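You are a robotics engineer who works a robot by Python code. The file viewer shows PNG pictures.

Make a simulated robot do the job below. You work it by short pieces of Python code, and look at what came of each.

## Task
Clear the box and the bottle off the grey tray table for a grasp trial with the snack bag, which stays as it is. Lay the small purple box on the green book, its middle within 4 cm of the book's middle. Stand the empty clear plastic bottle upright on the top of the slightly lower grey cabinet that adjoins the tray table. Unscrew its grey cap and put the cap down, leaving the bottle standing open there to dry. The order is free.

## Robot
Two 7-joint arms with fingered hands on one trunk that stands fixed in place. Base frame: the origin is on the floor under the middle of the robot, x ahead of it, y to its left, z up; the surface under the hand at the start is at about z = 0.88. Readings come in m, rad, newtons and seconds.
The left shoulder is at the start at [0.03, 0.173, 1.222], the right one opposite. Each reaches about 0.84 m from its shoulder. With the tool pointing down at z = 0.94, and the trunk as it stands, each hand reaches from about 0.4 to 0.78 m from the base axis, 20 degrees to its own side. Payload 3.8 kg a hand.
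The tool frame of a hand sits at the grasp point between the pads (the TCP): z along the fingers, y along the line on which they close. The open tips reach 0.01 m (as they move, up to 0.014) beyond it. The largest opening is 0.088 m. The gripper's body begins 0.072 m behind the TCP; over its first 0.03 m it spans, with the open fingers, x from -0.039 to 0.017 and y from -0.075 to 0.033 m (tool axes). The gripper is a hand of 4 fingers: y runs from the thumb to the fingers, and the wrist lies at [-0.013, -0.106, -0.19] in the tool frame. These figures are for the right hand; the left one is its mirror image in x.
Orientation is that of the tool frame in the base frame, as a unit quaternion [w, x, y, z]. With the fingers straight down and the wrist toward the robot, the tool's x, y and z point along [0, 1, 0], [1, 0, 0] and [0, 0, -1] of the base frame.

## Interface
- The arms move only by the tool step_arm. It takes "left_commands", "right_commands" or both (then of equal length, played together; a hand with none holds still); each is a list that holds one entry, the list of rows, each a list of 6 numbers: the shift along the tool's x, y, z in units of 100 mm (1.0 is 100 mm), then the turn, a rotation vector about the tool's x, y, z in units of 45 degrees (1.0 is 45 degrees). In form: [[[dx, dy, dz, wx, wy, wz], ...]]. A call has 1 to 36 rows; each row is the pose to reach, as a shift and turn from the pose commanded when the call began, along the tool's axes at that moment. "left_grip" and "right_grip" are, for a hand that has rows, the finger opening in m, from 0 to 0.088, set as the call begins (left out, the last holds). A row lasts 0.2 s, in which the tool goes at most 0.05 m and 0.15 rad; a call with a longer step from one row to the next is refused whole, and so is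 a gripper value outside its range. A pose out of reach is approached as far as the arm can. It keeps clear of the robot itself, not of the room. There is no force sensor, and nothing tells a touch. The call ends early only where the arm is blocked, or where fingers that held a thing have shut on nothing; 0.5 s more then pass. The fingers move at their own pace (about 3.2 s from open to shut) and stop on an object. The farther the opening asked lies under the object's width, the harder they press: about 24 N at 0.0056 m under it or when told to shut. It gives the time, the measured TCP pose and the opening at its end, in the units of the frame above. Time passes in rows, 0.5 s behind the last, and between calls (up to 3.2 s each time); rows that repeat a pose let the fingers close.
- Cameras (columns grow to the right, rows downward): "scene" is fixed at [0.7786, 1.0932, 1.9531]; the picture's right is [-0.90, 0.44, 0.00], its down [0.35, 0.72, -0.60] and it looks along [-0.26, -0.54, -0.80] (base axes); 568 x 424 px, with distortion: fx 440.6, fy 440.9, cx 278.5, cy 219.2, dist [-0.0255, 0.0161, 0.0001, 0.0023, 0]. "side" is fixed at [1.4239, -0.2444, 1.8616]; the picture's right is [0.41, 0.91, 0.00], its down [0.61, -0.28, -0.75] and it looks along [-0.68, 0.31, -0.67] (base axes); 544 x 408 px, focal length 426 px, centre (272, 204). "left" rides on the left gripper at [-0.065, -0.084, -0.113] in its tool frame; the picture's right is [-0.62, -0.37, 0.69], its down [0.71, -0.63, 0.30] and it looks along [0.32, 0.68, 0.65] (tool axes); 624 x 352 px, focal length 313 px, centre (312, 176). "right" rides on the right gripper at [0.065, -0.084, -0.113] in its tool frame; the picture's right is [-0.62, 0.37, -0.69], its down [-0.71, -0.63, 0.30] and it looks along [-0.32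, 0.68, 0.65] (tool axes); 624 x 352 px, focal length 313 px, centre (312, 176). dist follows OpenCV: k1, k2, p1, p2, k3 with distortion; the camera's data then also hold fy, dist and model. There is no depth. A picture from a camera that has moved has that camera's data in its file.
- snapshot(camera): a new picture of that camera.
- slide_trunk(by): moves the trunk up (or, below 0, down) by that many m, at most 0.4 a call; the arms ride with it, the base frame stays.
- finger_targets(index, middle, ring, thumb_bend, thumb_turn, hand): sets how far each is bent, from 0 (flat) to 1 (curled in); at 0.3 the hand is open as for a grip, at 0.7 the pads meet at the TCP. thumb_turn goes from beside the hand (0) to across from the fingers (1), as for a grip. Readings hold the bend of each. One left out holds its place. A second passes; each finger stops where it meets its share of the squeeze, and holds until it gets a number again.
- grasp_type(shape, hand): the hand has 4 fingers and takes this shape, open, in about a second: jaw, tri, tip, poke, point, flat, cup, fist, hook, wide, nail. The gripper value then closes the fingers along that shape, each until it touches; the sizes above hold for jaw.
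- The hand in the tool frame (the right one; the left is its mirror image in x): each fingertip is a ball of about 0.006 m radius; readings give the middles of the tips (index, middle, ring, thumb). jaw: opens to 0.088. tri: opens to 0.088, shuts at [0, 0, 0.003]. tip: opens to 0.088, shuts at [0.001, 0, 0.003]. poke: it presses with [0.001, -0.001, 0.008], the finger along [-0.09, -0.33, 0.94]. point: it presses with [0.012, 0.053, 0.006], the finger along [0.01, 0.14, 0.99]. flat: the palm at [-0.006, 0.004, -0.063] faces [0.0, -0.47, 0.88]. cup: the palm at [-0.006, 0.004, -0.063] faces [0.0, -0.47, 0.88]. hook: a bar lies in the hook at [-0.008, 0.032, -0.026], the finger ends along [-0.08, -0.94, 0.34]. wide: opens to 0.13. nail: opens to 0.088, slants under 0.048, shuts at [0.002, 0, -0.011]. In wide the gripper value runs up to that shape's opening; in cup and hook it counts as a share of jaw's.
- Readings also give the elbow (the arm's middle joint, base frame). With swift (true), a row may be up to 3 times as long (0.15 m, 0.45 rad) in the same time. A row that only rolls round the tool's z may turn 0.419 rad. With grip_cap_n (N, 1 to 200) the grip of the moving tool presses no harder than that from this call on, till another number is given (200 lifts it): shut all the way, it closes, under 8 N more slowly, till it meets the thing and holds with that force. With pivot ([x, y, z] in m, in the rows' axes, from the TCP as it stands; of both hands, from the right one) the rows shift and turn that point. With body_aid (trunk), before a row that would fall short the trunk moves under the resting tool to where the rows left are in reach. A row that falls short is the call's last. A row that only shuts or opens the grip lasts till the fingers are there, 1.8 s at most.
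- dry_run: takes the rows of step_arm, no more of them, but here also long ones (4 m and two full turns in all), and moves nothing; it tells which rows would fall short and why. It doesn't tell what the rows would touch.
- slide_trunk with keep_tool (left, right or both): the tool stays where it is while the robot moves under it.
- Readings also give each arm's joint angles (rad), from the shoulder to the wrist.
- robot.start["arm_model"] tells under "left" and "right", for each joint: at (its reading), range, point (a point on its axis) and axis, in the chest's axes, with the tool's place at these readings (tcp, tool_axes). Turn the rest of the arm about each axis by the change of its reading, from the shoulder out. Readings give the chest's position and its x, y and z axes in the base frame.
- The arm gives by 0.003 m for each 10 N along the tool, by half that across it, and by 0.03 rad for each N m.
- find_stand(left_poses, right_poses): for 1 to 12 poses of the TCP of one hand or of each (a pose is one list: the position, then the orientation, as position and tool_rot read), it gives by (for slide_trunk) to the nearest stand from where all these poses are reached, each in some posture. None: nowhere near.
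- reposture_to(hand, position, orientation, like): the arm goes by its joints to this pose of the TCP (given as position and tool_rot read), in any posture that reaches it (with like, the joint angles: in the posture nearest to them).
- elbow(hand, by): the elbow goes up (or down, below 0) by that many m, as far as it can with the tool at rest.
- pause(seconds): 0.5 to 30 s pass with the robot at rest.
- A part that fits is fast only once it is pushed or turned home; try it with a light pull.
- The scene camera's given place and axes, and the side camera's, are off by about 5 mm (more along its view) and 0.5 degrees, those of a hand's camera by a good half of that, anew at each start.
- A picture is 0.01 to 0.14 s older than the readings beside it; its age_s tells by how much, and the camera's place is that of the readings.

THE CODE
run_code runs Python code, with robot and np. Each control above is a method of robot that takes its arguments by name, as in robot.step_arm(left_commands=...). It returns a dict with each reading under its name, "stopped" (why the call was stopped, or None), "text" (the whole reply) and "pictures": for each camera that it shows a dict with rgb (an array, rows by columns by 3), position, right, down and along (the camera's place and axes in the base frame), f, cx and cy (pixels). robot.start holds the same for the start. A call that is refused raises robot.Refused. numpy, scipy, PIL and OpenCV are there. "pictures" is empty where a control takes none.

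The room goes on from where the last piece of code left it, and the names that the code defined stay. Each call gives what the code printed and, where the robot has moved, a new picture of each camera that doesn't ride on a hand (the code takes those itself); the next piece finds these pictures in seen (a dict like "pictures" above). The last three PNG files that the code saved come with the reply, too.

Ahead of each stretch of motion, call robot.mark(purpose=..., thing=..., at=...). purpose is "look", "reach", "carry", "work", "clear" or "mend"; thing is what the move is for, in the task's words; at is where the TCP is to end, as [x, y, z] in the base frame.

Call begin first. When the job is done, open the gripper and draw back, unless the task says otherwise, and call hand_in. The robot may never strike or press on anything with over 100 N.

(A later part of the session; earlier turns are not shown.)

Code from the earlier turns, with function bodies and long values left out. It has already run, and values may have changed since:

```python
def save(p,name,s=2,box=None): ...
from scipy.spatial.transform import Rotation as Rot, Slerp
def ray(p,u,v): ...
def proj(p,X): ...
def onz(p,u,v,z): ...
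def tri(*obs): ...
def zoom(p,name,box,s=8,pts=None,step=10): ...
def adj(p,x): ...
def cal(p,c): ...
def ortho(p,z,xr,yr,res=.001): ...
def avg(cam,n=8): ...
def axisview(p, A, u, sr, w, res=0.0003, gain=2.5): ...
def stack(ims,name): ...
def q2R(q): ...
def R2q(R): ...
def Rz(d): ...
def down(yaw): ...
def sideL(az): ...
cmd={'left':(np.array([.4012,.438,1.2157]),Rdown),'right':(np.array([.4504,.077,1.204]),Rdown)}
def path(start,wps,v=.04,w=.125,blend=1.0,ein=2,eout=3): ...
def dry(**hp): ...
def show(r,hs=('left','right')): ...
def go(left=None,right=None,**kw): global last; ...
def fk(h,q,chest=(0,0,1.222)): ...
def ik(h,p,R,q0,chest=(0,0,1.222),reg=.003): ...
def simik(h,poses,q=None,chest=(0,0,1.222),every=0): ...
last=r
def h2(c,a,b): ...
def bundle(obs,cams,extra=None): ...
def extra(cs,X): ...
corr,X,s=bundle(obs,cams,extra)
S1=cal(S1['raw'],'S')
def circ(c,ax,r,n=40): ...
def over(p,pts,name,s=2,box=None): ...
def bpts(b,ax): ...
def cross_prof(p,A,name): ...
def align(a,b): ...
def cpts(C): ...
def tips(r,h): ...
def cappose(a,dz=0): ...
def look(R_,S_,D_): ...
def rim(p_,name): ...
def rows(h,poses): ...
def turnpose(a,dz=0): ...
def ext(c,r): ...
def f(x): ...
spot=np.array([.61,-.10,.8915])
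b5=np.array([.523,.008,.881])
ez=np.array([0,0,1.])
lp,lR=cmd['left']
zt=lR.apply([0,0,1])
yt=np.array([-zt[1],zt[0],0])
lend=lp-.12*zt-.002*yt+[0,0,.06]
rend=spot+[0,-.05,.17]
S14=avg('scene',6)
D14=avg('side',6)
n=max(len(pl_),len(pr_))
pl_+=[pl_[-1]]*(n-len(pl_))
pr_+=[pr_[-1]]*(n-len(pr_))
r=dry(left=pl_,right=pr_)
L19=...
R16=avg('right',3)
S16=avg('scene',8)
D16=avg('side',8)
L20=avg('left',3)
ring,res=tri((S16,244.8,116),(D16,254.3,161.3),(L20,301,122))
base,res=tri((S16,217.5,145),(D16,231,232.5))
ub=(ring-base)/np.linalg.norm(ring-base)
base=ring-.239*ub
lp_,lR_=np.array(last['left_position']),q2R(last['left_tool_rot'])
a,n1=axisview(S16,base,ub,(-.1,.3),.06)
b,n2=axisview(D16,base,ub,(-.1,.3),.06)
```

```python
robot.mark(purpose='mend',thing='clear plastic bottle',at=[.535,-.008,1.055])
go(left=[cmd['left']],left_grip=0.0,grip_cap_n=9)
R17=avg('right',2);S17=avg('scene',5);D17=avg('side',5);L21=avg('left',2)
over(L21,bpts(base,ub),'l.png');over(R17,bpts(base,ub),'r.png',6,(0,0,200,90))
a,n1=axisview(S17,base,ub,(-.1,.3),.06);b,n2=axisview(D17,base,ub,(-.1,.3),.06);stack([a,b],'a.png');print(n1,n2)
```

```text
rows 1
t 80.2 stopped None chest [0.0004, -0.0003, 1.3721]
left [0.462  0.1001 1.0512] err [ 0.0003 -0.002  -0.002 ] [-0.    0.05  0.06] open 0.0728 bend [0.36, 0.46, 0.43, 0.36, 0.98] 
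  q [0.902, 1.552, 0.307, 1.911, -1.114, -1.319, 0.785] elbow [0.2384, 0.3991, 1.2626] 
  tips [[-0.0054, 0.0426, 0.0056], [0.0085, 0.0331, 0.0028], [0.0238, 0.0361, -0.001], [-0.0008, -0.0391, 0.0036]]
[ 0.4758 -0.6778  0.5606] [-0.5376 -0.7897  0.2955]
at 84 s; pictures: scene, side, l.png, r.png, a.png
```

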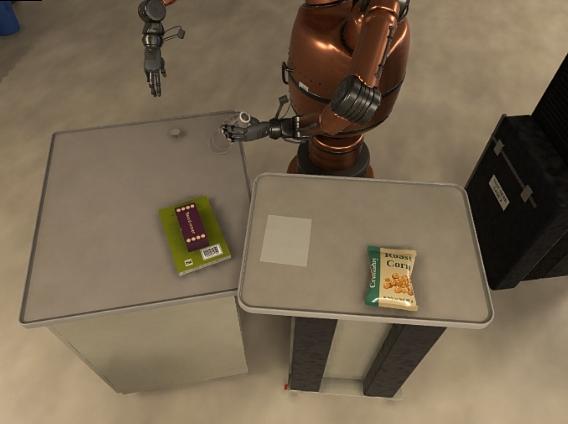

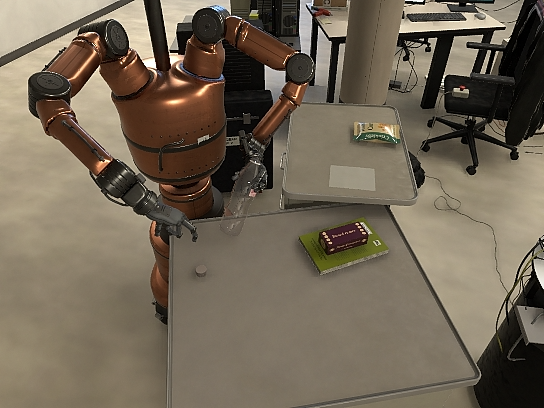

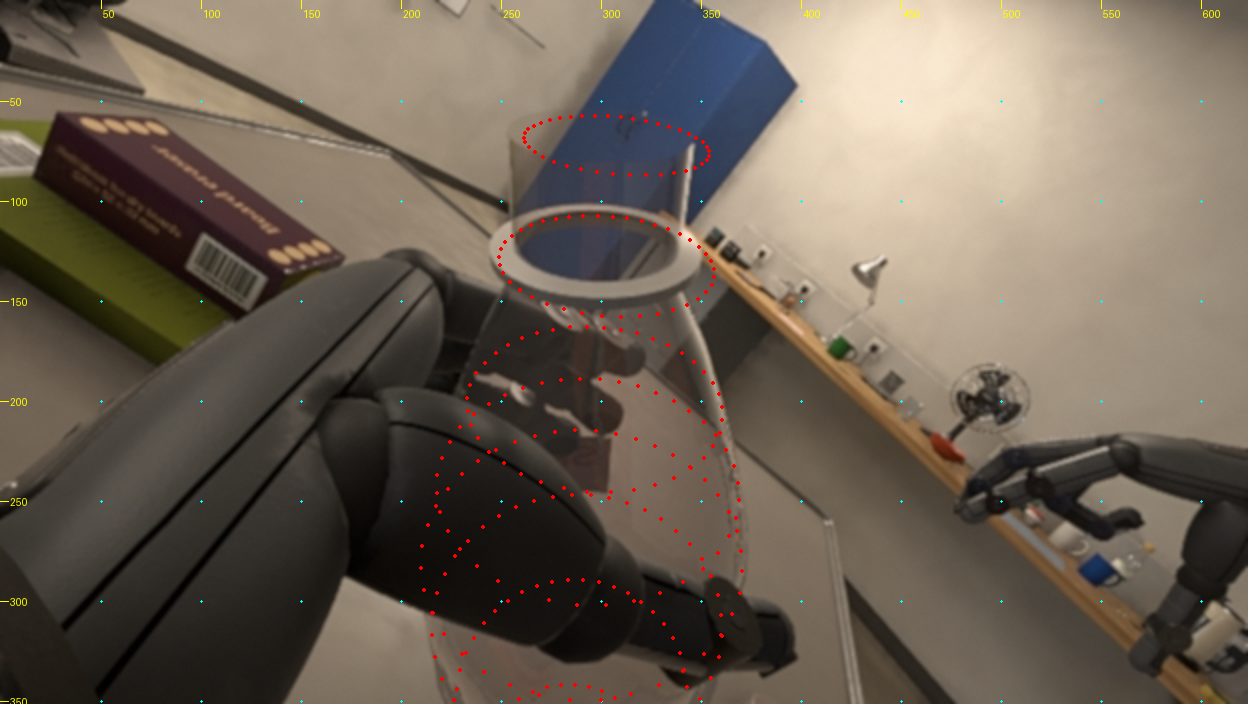

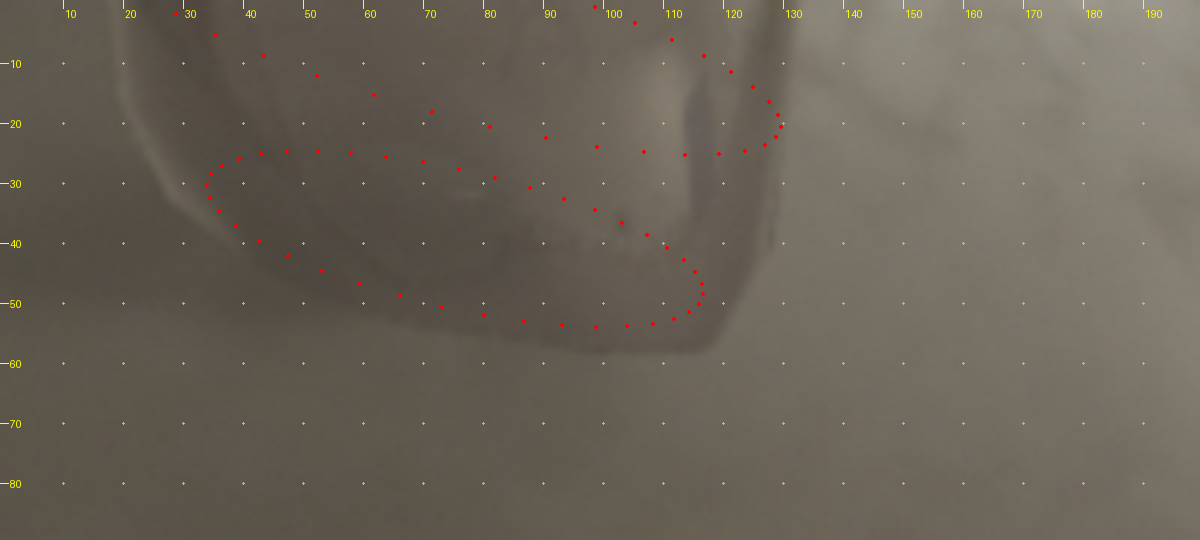

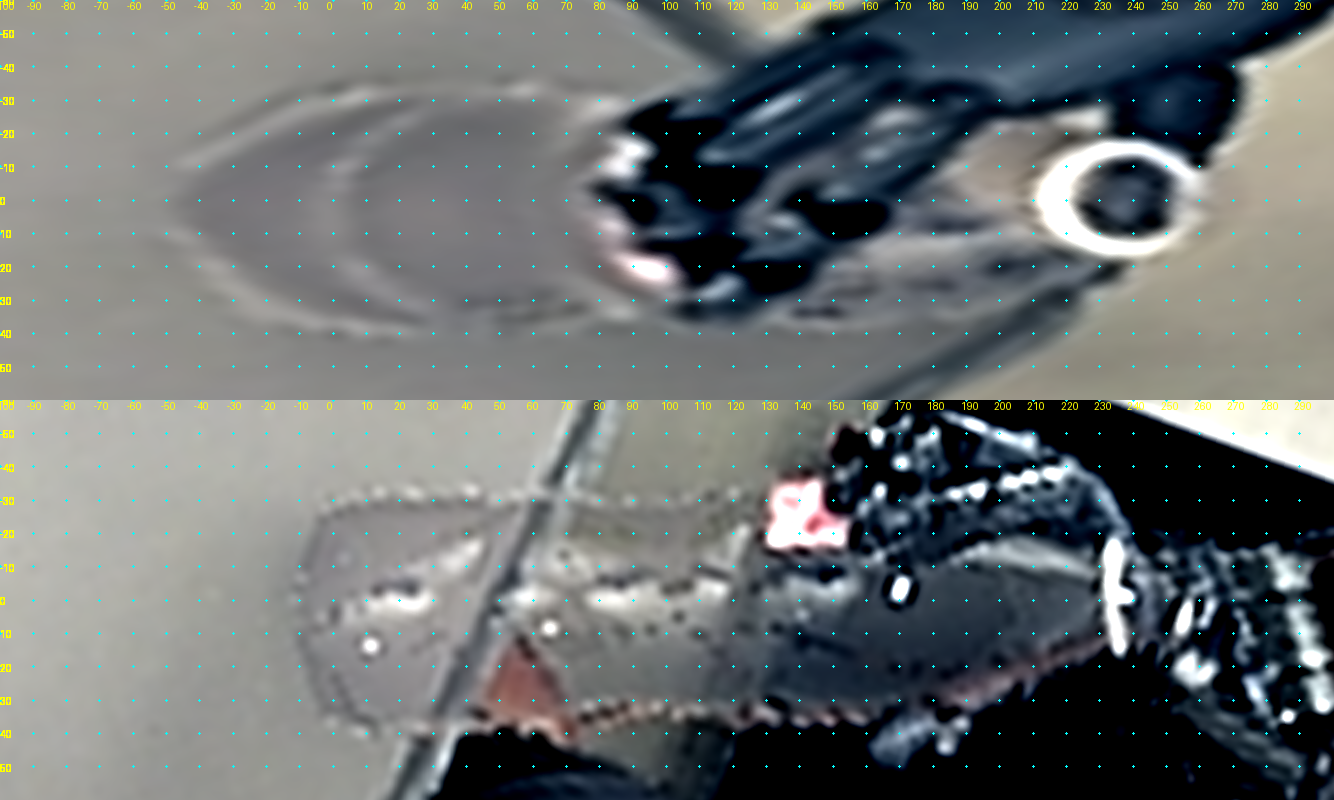

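```python
M=np.array([n1,n2,ub])
base2=base+np.linalg.solve(M,[.0025,.003,-.002]);ring2=ring+np.linalg.solve(M,[-.0005,-.0015,-.002])
ub2=(ring2-base2)/np.linalg.norm(ring2-base2);print(base2,ring2,ub2)
lp,lR=cmd['left'];off=np.array(last['left_position'])-lp
b_t=lR.inv().apply(base2-lp-off*.6);a_t=lR.inv().apply(ub2)
Ru=align(ub2,ez)*lR;sl=Slerp([0,1],Rot.concatenate([lR,Ru]))
b0=lp+lR.apply(b_t);b1=np.array([.53,.005,.8815+.008])
p=[]
for t in np.linspace(0,1,14)[1:]:
    s_=t*t*(3-2*t);R=sl(s_);ax=R.apply(a_t);b=b0+(b1-b0)*s_
    low0=b0[2]-.03*np.sqrt(1-ub2[2]**2);b[2]=low0+(b1[2]-low0)*min(1,t*3)+.03*np.sqrt(max(0,1-ax[2]**2))
    p.append((b-R.apply(b_t),R));print(p[-1][0],b)
r=dry(left=p);simik('left',p,chest=(0,0,1.372),every=4)
if 'every row is in reach' in r['text']:
    robot.mark(purpose='mend',thing='clear plastic bottle',at=(p[-1][0]-[0,0,.008]).tolist())
    go(left=p)
    R18=avg('right',2);S18=avg('scene',6);D18=avg('side',6);L22=avg('left',2)
    over(L22,bpts(b1,ez),'l.png');over(R18,bpts(b1,ez),'r.png',4,(0,0,300,140))
    a,n1=axisview(S18,b1,ez,(-.06,.3),.06);b,n2=axisview(D18,b1,ez,(-.06,.3),.06);stack([a,b],'a.png');print(n1,n2)
```

```text
[0.4997 0.0221 0.8968] [0.4365 0.1441 1.0924] [-0.2643  0.5101  0.8185]
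[0.463  0.1004 1.0559] [0.5    0.0231 0.8997]
[0.4665 0.0955 1.0596] [0.5014 0.0222 0.901 ]
[0.4719 0.088  1.0639] [0.5036 0.0209 0.9019]
[0.4789 0.0783 1.0683] [0.5064 0.0192 0.9025]
[0.487  0.0669 1.0711] [0.5096 0.0173 0.9015]
[0.4958 0.0543 1.0725] [0.513  0.0152 0.8995]
[0.505  0.0413 1.073 ] [0.5165 0.0131 0.8975]
[0.514  0.0285 1.0727] [0.5199 0.0111 0.8955]
[0.5224 0.0165 1.0716] [0.5231 0.0091 0.8936]
[0.5297 0.0061 1.0701] [0.5259 0.0075 0.892 ]
[ 0.5354 -0.0022  1.0685] [0.5281 0.0062 0.8907]
[ 0.5392 -0.0075  1.0672] [0.5295 0.0053 0.8898]
[ 0.5406 -0.0095  1.0667] [0.53   0.005  0.8895]
every row is in reach
left fingertips at the last pose, as now bent (base frame): [[0.58, 0.005, 1.073], [0.567, 0.009, 1.061], [0.566, 0.02, 1.052], [0.509, -0.031, 1.062]]
0 [0.463 0.1   1.056] q [ 0.9   1.54  0.31  1.93 -1.1  -1.32  0.77] e 0.000 elb [0.24 0.4  1.27] wr [0.27 0.2  1.04]
4 [0.487 0.067 1.071] q [ 0.77  1.46  0.38  2.03 -0.81 -1.25  0.54] e 0.000 elb [0.27 0.38 1.3 ] wr [0.3  0.17 1.09]
8 [0.522 0.016 1.072] q [ 0.54  1.4   0.45  2.01 -0.36 -1.18  0.29] e 0.000 elb [0.32 0.32 1.34] wr [0.34 0.11 1.14]
12 [ 0.541 -0.009  1.067] q [ 0.4   1.38  0.47  1.95 -0.13 -1.14  0.17] e 0.000 elb [0.33 0.29 1.36] wr [0.36 0.07 1.15]
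rows 13
t 89.5 stopped None chest [0.0005, -0.0004, 1.3721]
left [ 0.5423 -0.0101  1.0659] err [ 0.0017 -0.0006 -0.0008] [ 0.02 -0.16 -0.11] open 0.0707 bend [0.36, 0.47, 0.45, 0.37, 0.99] 
  q [0.412, 1.389, 0.482, 1.946, -0.131, -1.134, 0.154] elbow [0.3318, 0.291, 1.3596] 
  tips [[-0.0045, 0.0403, 0.0051], [0.0087, 0.0306, 0.0038], [0.0225, 0.0341, 0.0001], [0.0, -0.0406, 0.0032]]
[ 0.9748 -0.223   0.    ] [-0.2677 -0.9635  0.    ]
at 94 s; pictures: scene, side, l.png, r.png, a.png
```

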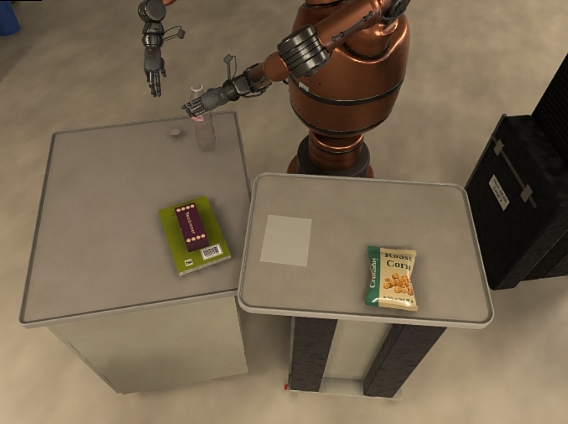

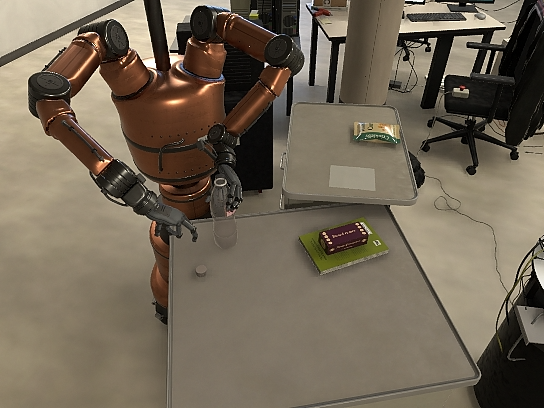

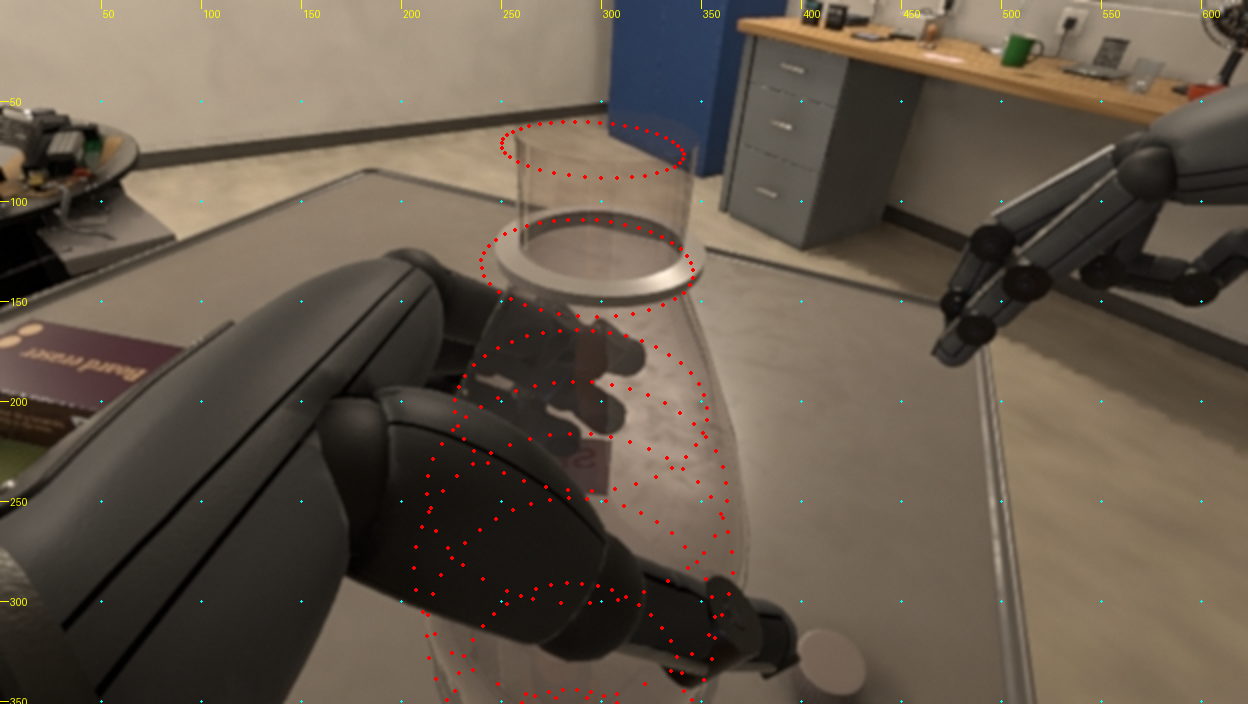

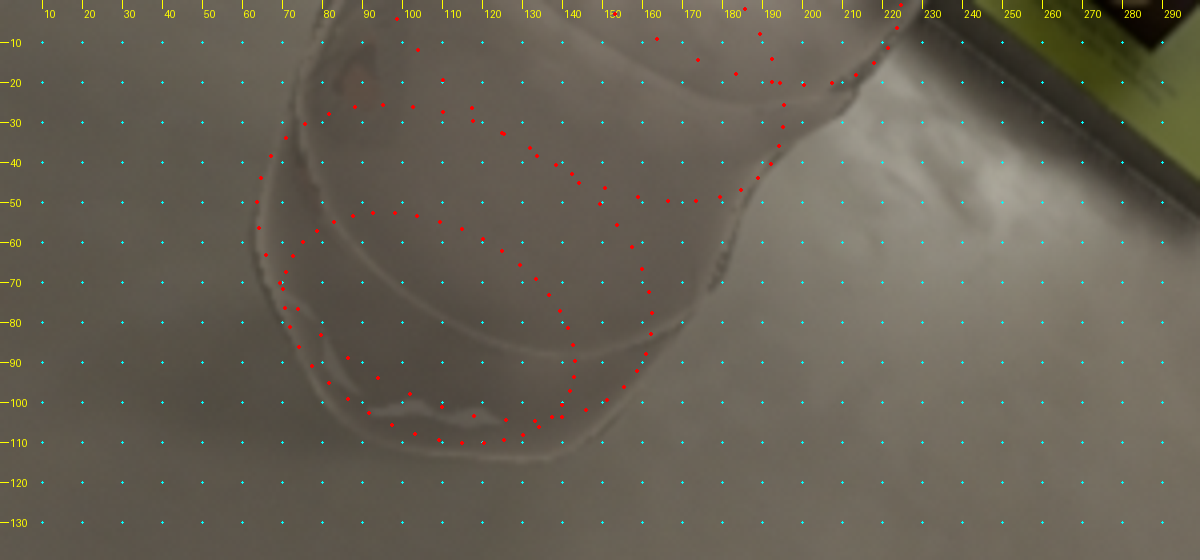

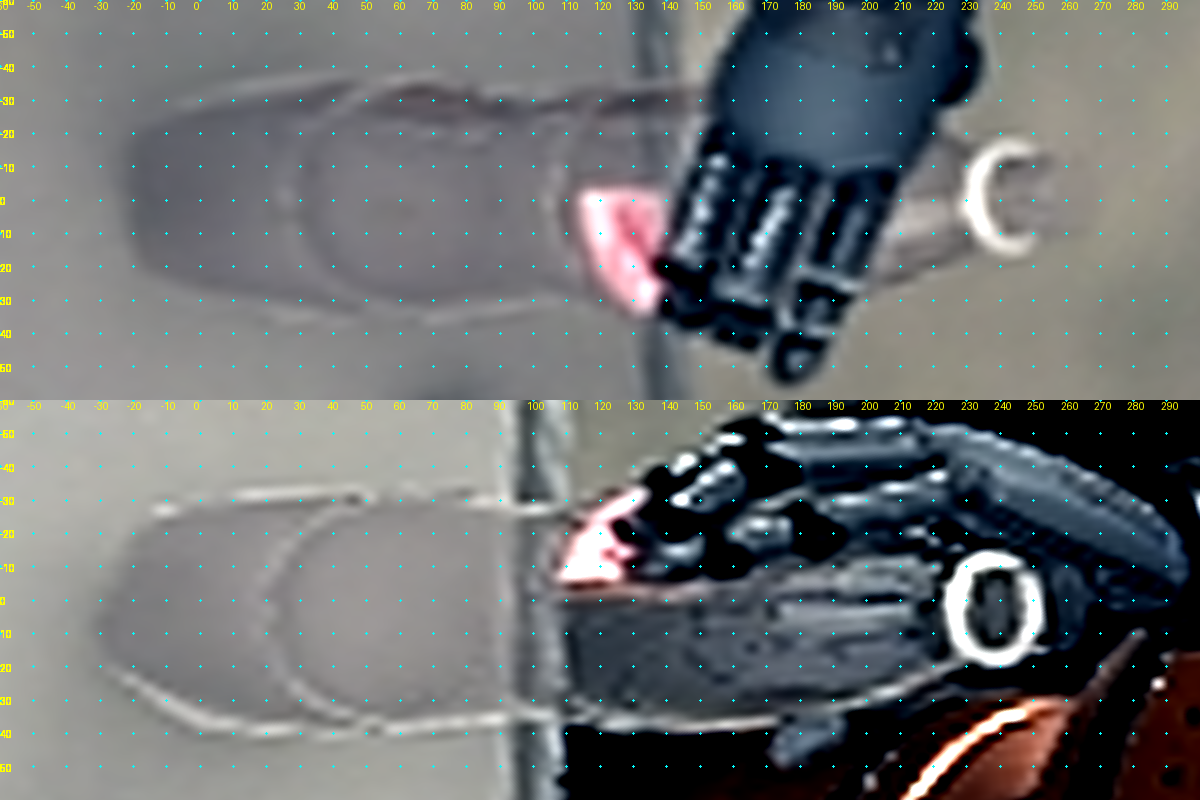

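```python
def sn(p,A,s,n):
    v=A+ez*.12-p['position'];nn=np.cross(ez,v);nn/=np.linalg.norm(nn);return (p,*proj(p,A+ez*s/1000+nn*n/1000)[0])
print(tri(sn(S14,b5,238.5,3),sn(D14,b5,235,.5)),tri(sn(S18,b1,242.5,-1),sn(D18,b1,238.5,2.5)))
dR=Rot.from_rotvec(np.radians(.45)*np.cross(ez,[.96,-.27,0]))
lp,lR=cmd['left'];tgt=(b1+dR.apply(lp-b1)+[0,0,-.0103],dR*lR)
go(left=path(cmd['left'],[tgt],v=.005,ein=1,eout=2))
R19=avg('right',2);S19=avg('scene',6);D19=avg('side',6);L23=avg('left',2)
b6=np.array([.53,.005,.881])
def look2(R_,S_,D_,L_):
    over(L_,bpts(b6,ez),'l.png');over(R_,bpts(b6,ez),'r.png',4,(0,0,300,140))
    a,n1=axisview(S_,b6,ez,(-.06,.3),.06);b,n2=axisview(D_,b6,ez,(-.06,.3),.06);stack([a,b],'a.png')
look2(R19,S19,D19,L23)
```

```text
(array([0.5259, 0.0066, 1.1188]), [0.0002, 0.0002]) (array([0.529 , 0.0022, 1.1289]), [0.001, 0.001])
rows 4
t 97.5 stopped None chest [0.0004, -0.0003, 1.3721]
left [ 0.543  -0.0096  1.0572] err [0.0011 0.0003 0.0009] [-0.01 -0.23 -0.17] open 0.0709 bend [0.36, 0.47, 0.45, 0.36, 0.98] 
  q [0.414, 1.408, 0.471, 1.923, -0.138, -1.124, 0.157] elbow [0.3326, 0.2865, 1.3536] 
  tips [[-0.0053, 0.0405, 0.0046], [0.0087, 0.0306, 0.0038], [0.0225, 0.0341, 0.0001], [-0.0007, -0.0409, 0.0044]]
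at 102 s; pictures: scene, side, l.png, r.png, a.png
```

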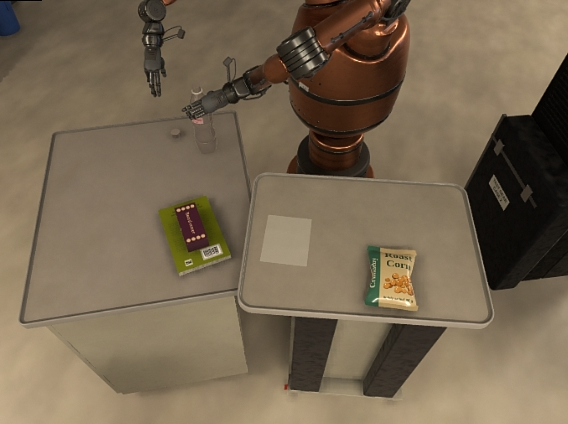

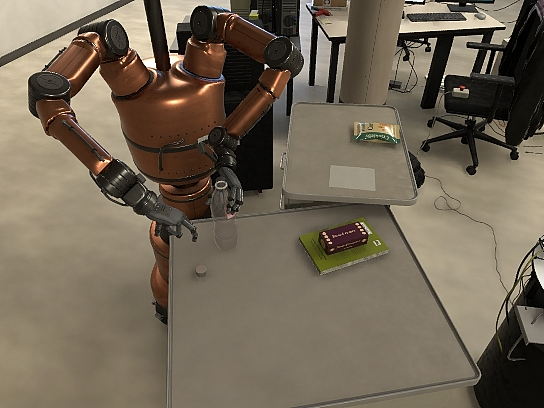

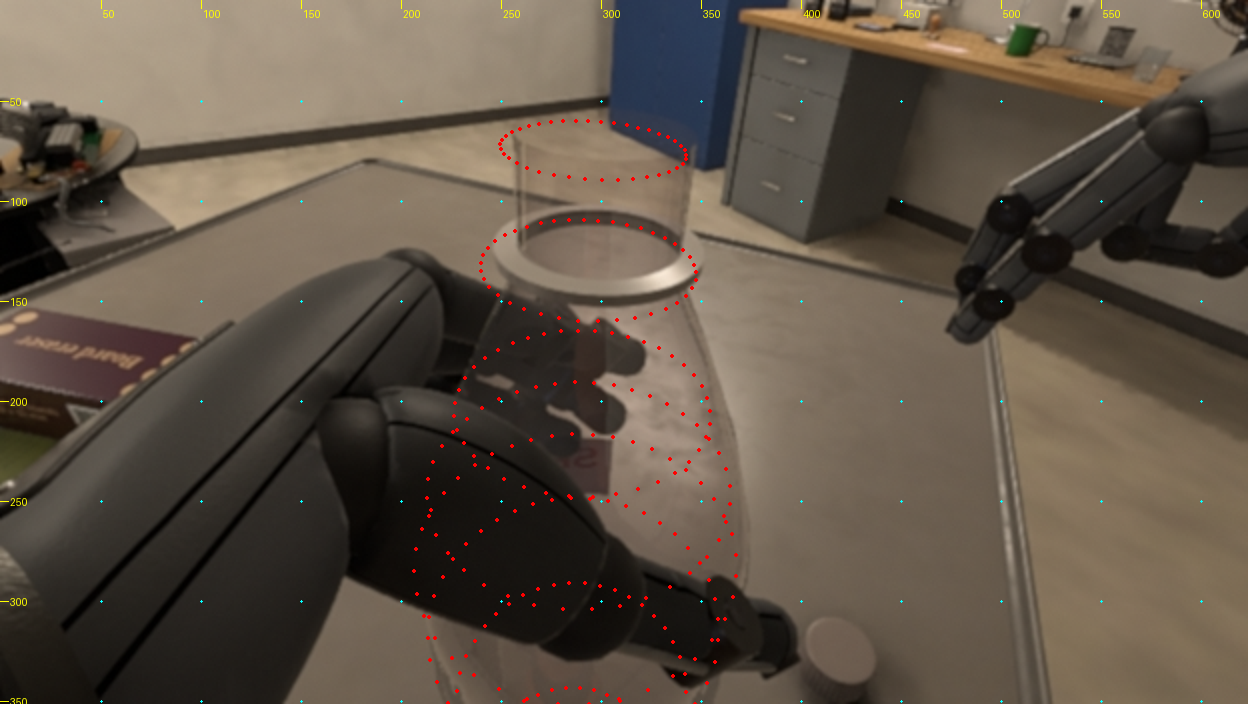

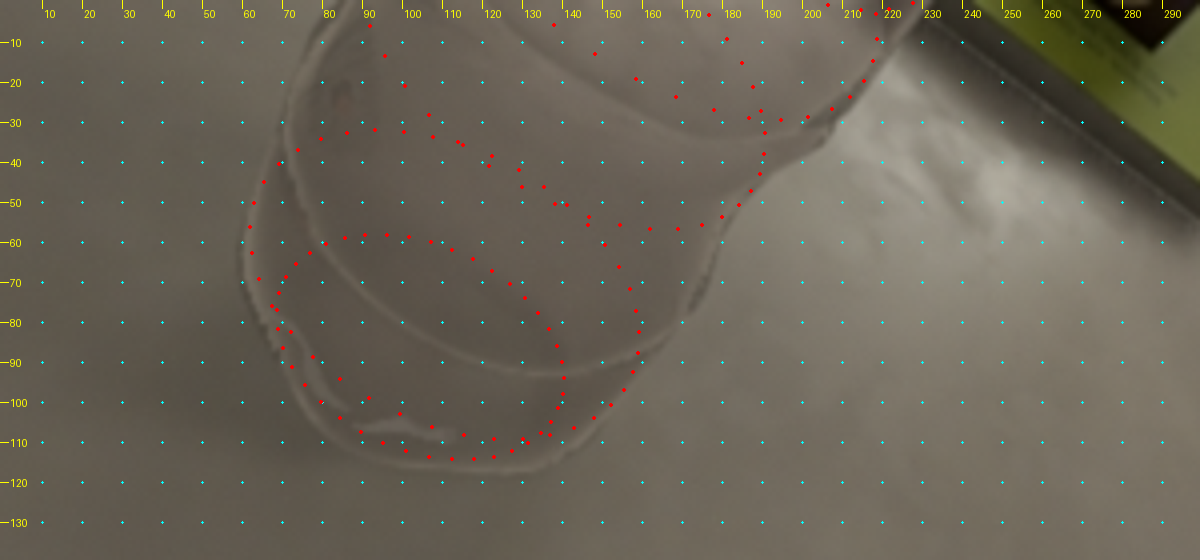

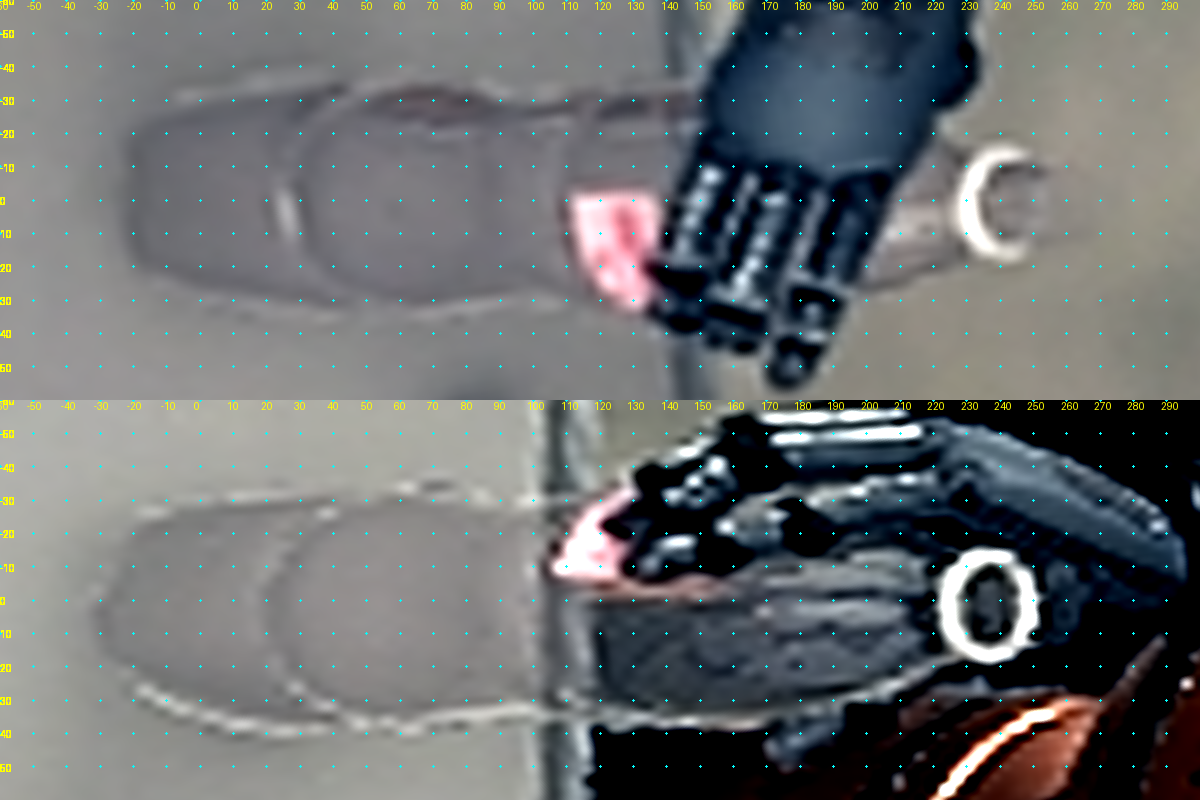

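```python
robot.mark(purpose='clear',thing='clear plastic bottle',at=[.48,.09,1.15])
go(left=[cmd['left']],left_grip=.088)
R20=avg('right',2);S20=avg('scene',6);D20=avg('side',6);L24=avg('left',2)
look2(R20,S20,D20,L24)
r=robot.snapshot(camera='left');print(r['text'])
```

```text
rows 1
t 104.3 stopped None chest [0.0005, -0.0004, 1.3721]
left [ 0.5433 -0.0097  1.0567] err [0.0014 0.0002 0.0004] [ 0.15 -0.14 -0.09] open 0.0863 bend [0.3, 0.3, 0.3, 0.3, 0.97] 
  q [0.412, 1.408, 0.471, 1.922, -0.138, -1.122, 0.157] elbow [0.3326, 0.2865, 1.3536] 
  tips [[-0.0047, 0.0497, 0.0022], [0.0097, 0.0506, 0.0027], [0.0232, 0.0503, 0.0005], [0.0001, -0.0511, 0.0005]]
taken
at 111 s; pictures: scene, side, l.png, r.png, a.png
```

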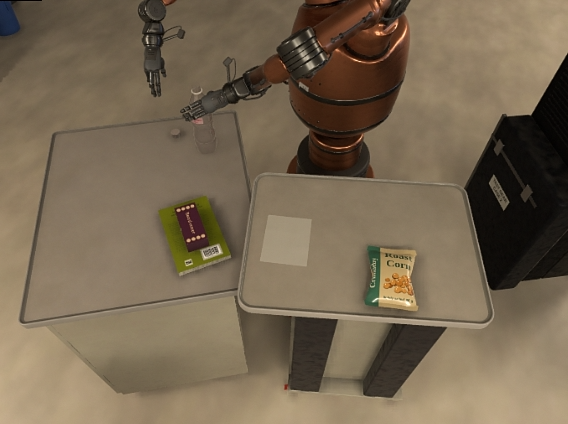

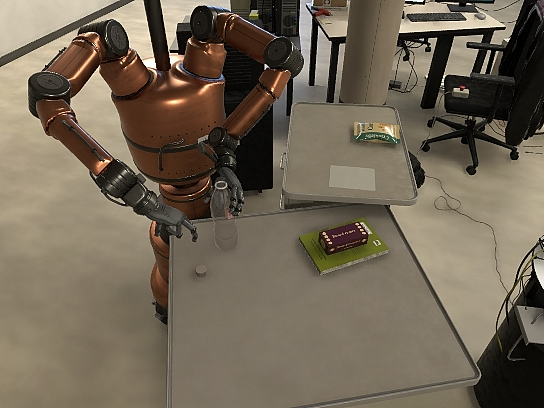

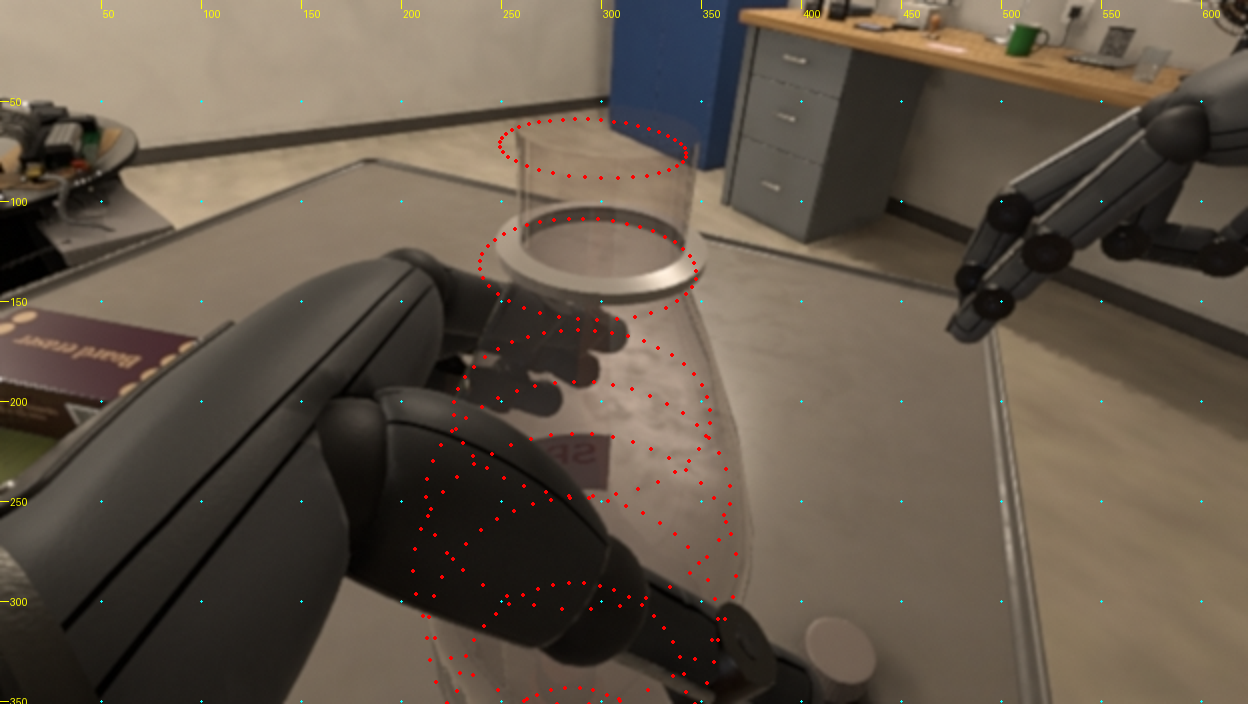

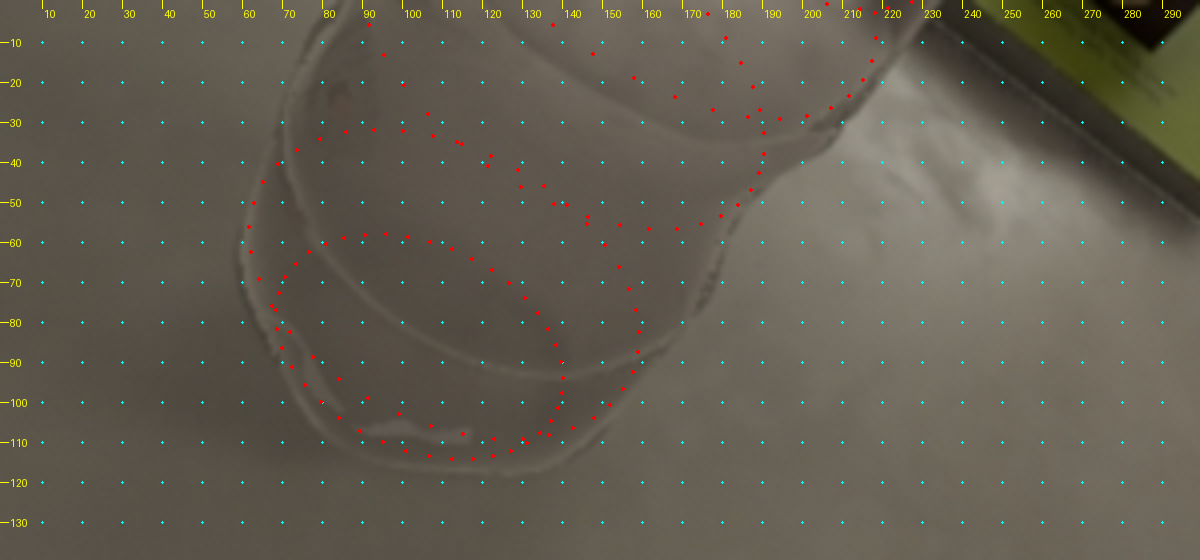

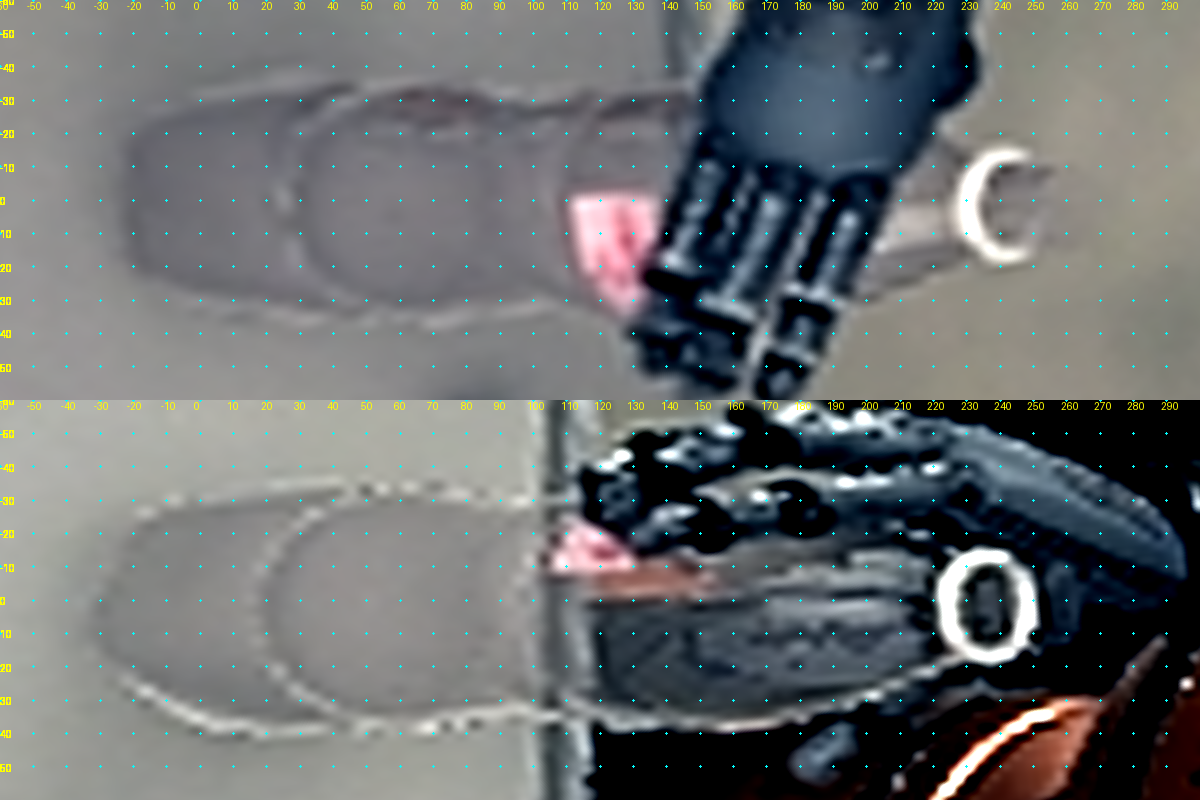

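```python
lp,lR=cmd['left'];zt=lR.apply([0,0,1]);zt[2]=0;zt/=np.linalg.norm(zt)
dv=-zt*np.cos(np.radians(48))+ez*np.sin(np.radians(48));print(dv)
go(left=path(cmd['left'],[(lp+dv*.025,lR)],v=.006,ein=2,eout=1))
R21=avg('right',1);S21=avg('scene',3);D21=avg('side',3);L25=avg('left',1)
look2(R21,S21,D21,L25)
```

```text
[-0.3745  0.5545  0.7431]
rows 6
t 114.3 stopped None chest [0.0005, -0.0004, 1.3721]
left [0.5345 0.0048 1.0754] err [0.002  0.0008 0.0005] [ 0.15 -0.14 -0.09] open 0.0864 bend [0.3, 0.3, 0.3, 0.29, 0.97] 
  q [0.44, 1.339, 0.478, 2.012, -0.131, -1.14, 0.157] elbow [0.3258, 0.3016, 1.3692] 
  tips [[-0.0047, 0.0496, 0.0017], [0.0097, 0.0506, 0.0027], [0.0232, 0.0503, 0.0005], [0.0001, -0.0511, 0.0005]]
at 117 s; pictures: scene, side, l.png, r.png, a.png
```

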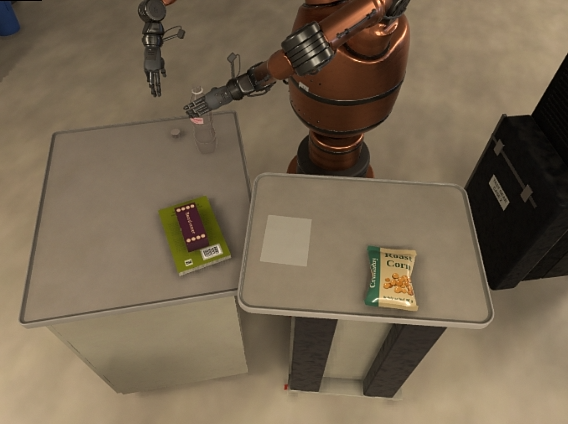

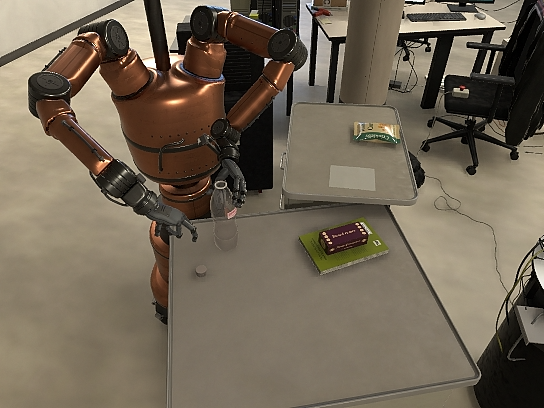

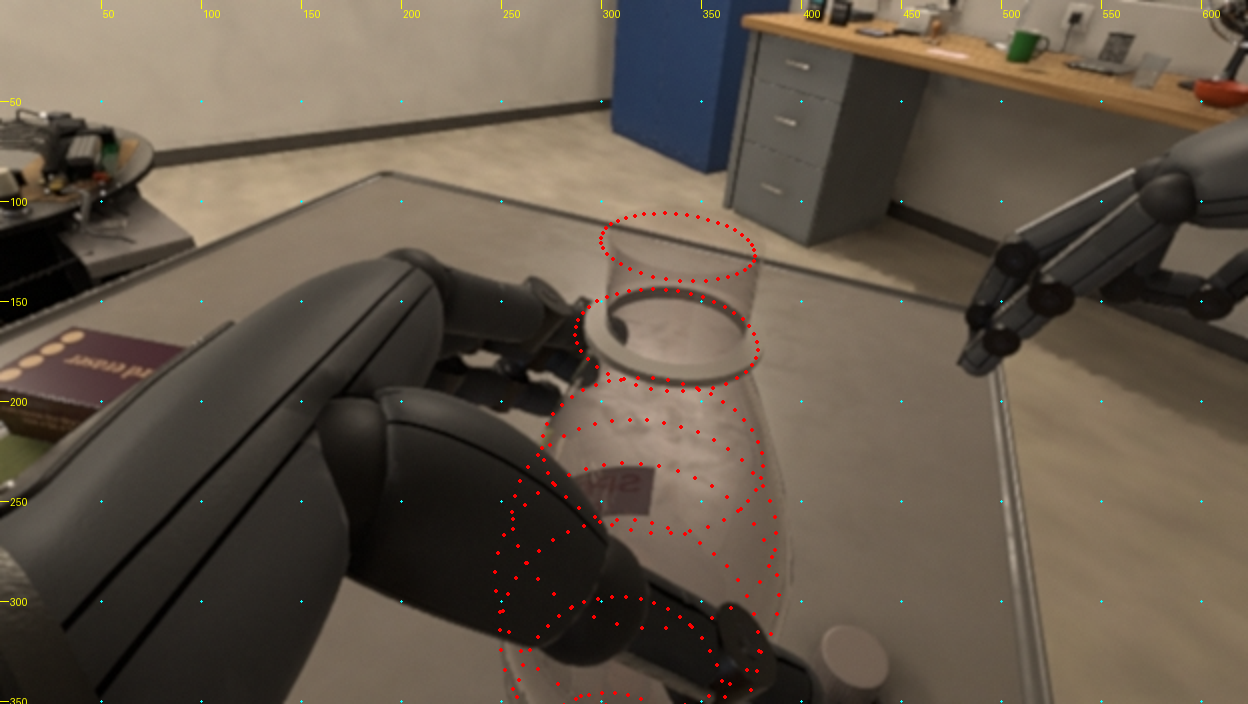

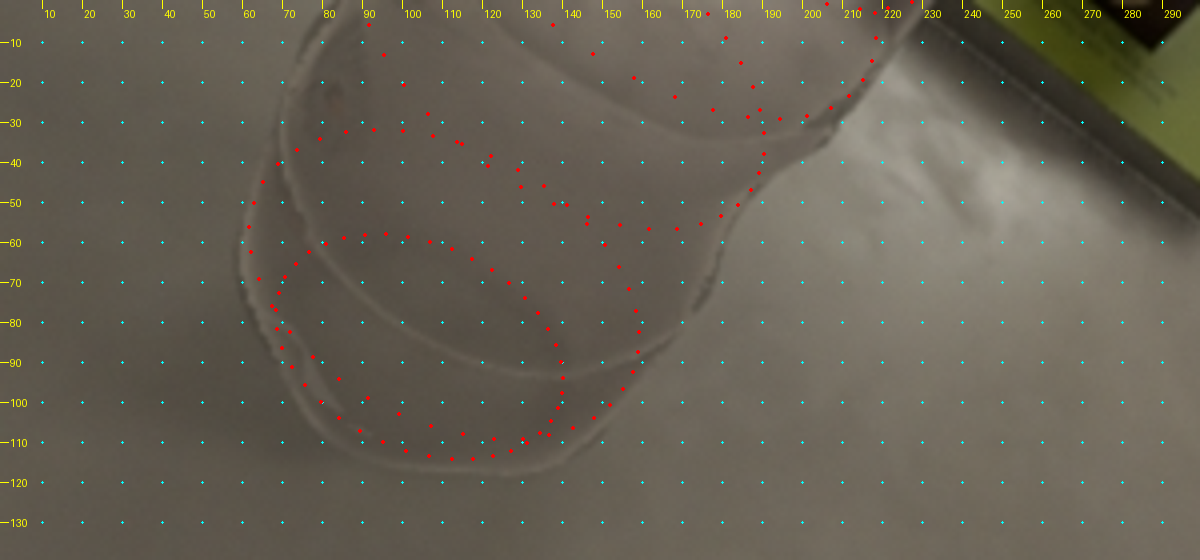

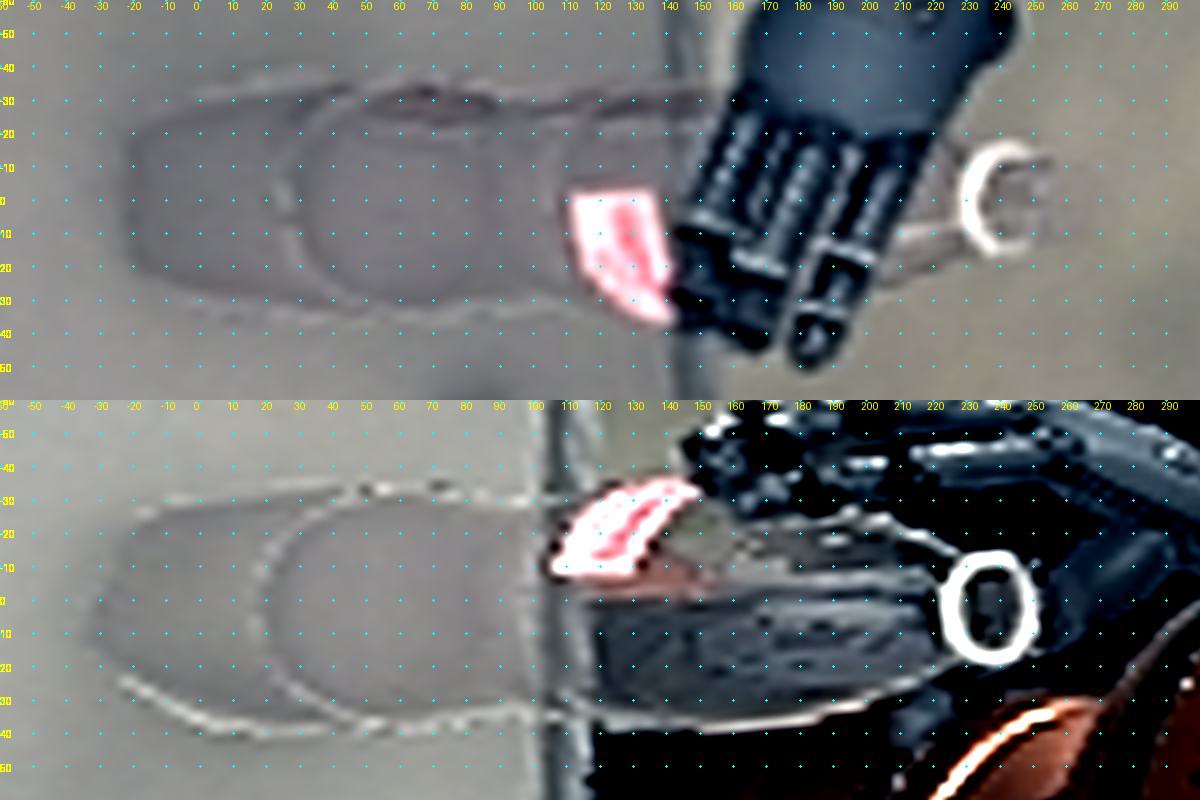

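```python
p=path(cmd['left'],[(lp+dv*.15,lR)],v=.018,ein=4,eout=2)
r=dry(left=p)
if 'every row is in reach' in r['text']:
    robot.mark(purpose='clear',thing='clear plastic bottle',at=p[-1][0].tolist())
    go(left=p)
    R22=avg('right',2);S22=avg('scene',6);D22=avg('side',6);L26=avg('left',2)
    look2(R22,S22,D22,L26);save(R22,'r.png',2)
    for nme,(x0,y0,x1,y1) in dict(box=(175,205,230,275),bag=(360,240,425,315)).items(): print(nme,np.abs(S22['rgb'][y0:y1,x0:x1]-S1['rgb'][y0:y1,x0:x1]).mean())
```

```text
every row is in reach
left fingertips at the last pose, as now bent (base frame): [[0.53, 0.094, 1.176], [0.528, 0.101, 1.164], [0.524, 0.111, 1.154], [0.443, 0.047, 1.163]]
rows 10
t 121.3 stopped None chest [0.0004, -0.0004, 1.3717]
left [0.4854 0.0726 1.1678] err [-0.0003 -0.0007  0.    ] [ 0.15 -0.14 -0.09] open 0.0864 bend [0.3, 0.3, 0.3, 0.29, 0.97] 
  q [0.614, 0.97, 0.553, 2.377, -0.106, -1.108, 0.185] elbow [0.271, 0.3644, 1.4667] 
  tips [[-0.0047, 0.0496, 0.0017], [0.0097, 0.0506, 0.0027], [0.0232, 0.0503, 0.0005], [0.0001, -0.0511, 0.0005]]
box 0.6492525252525253
bag 0.44060398860398853
at 126 s; pictures: scene, side, l.png, a.png, r.png
```

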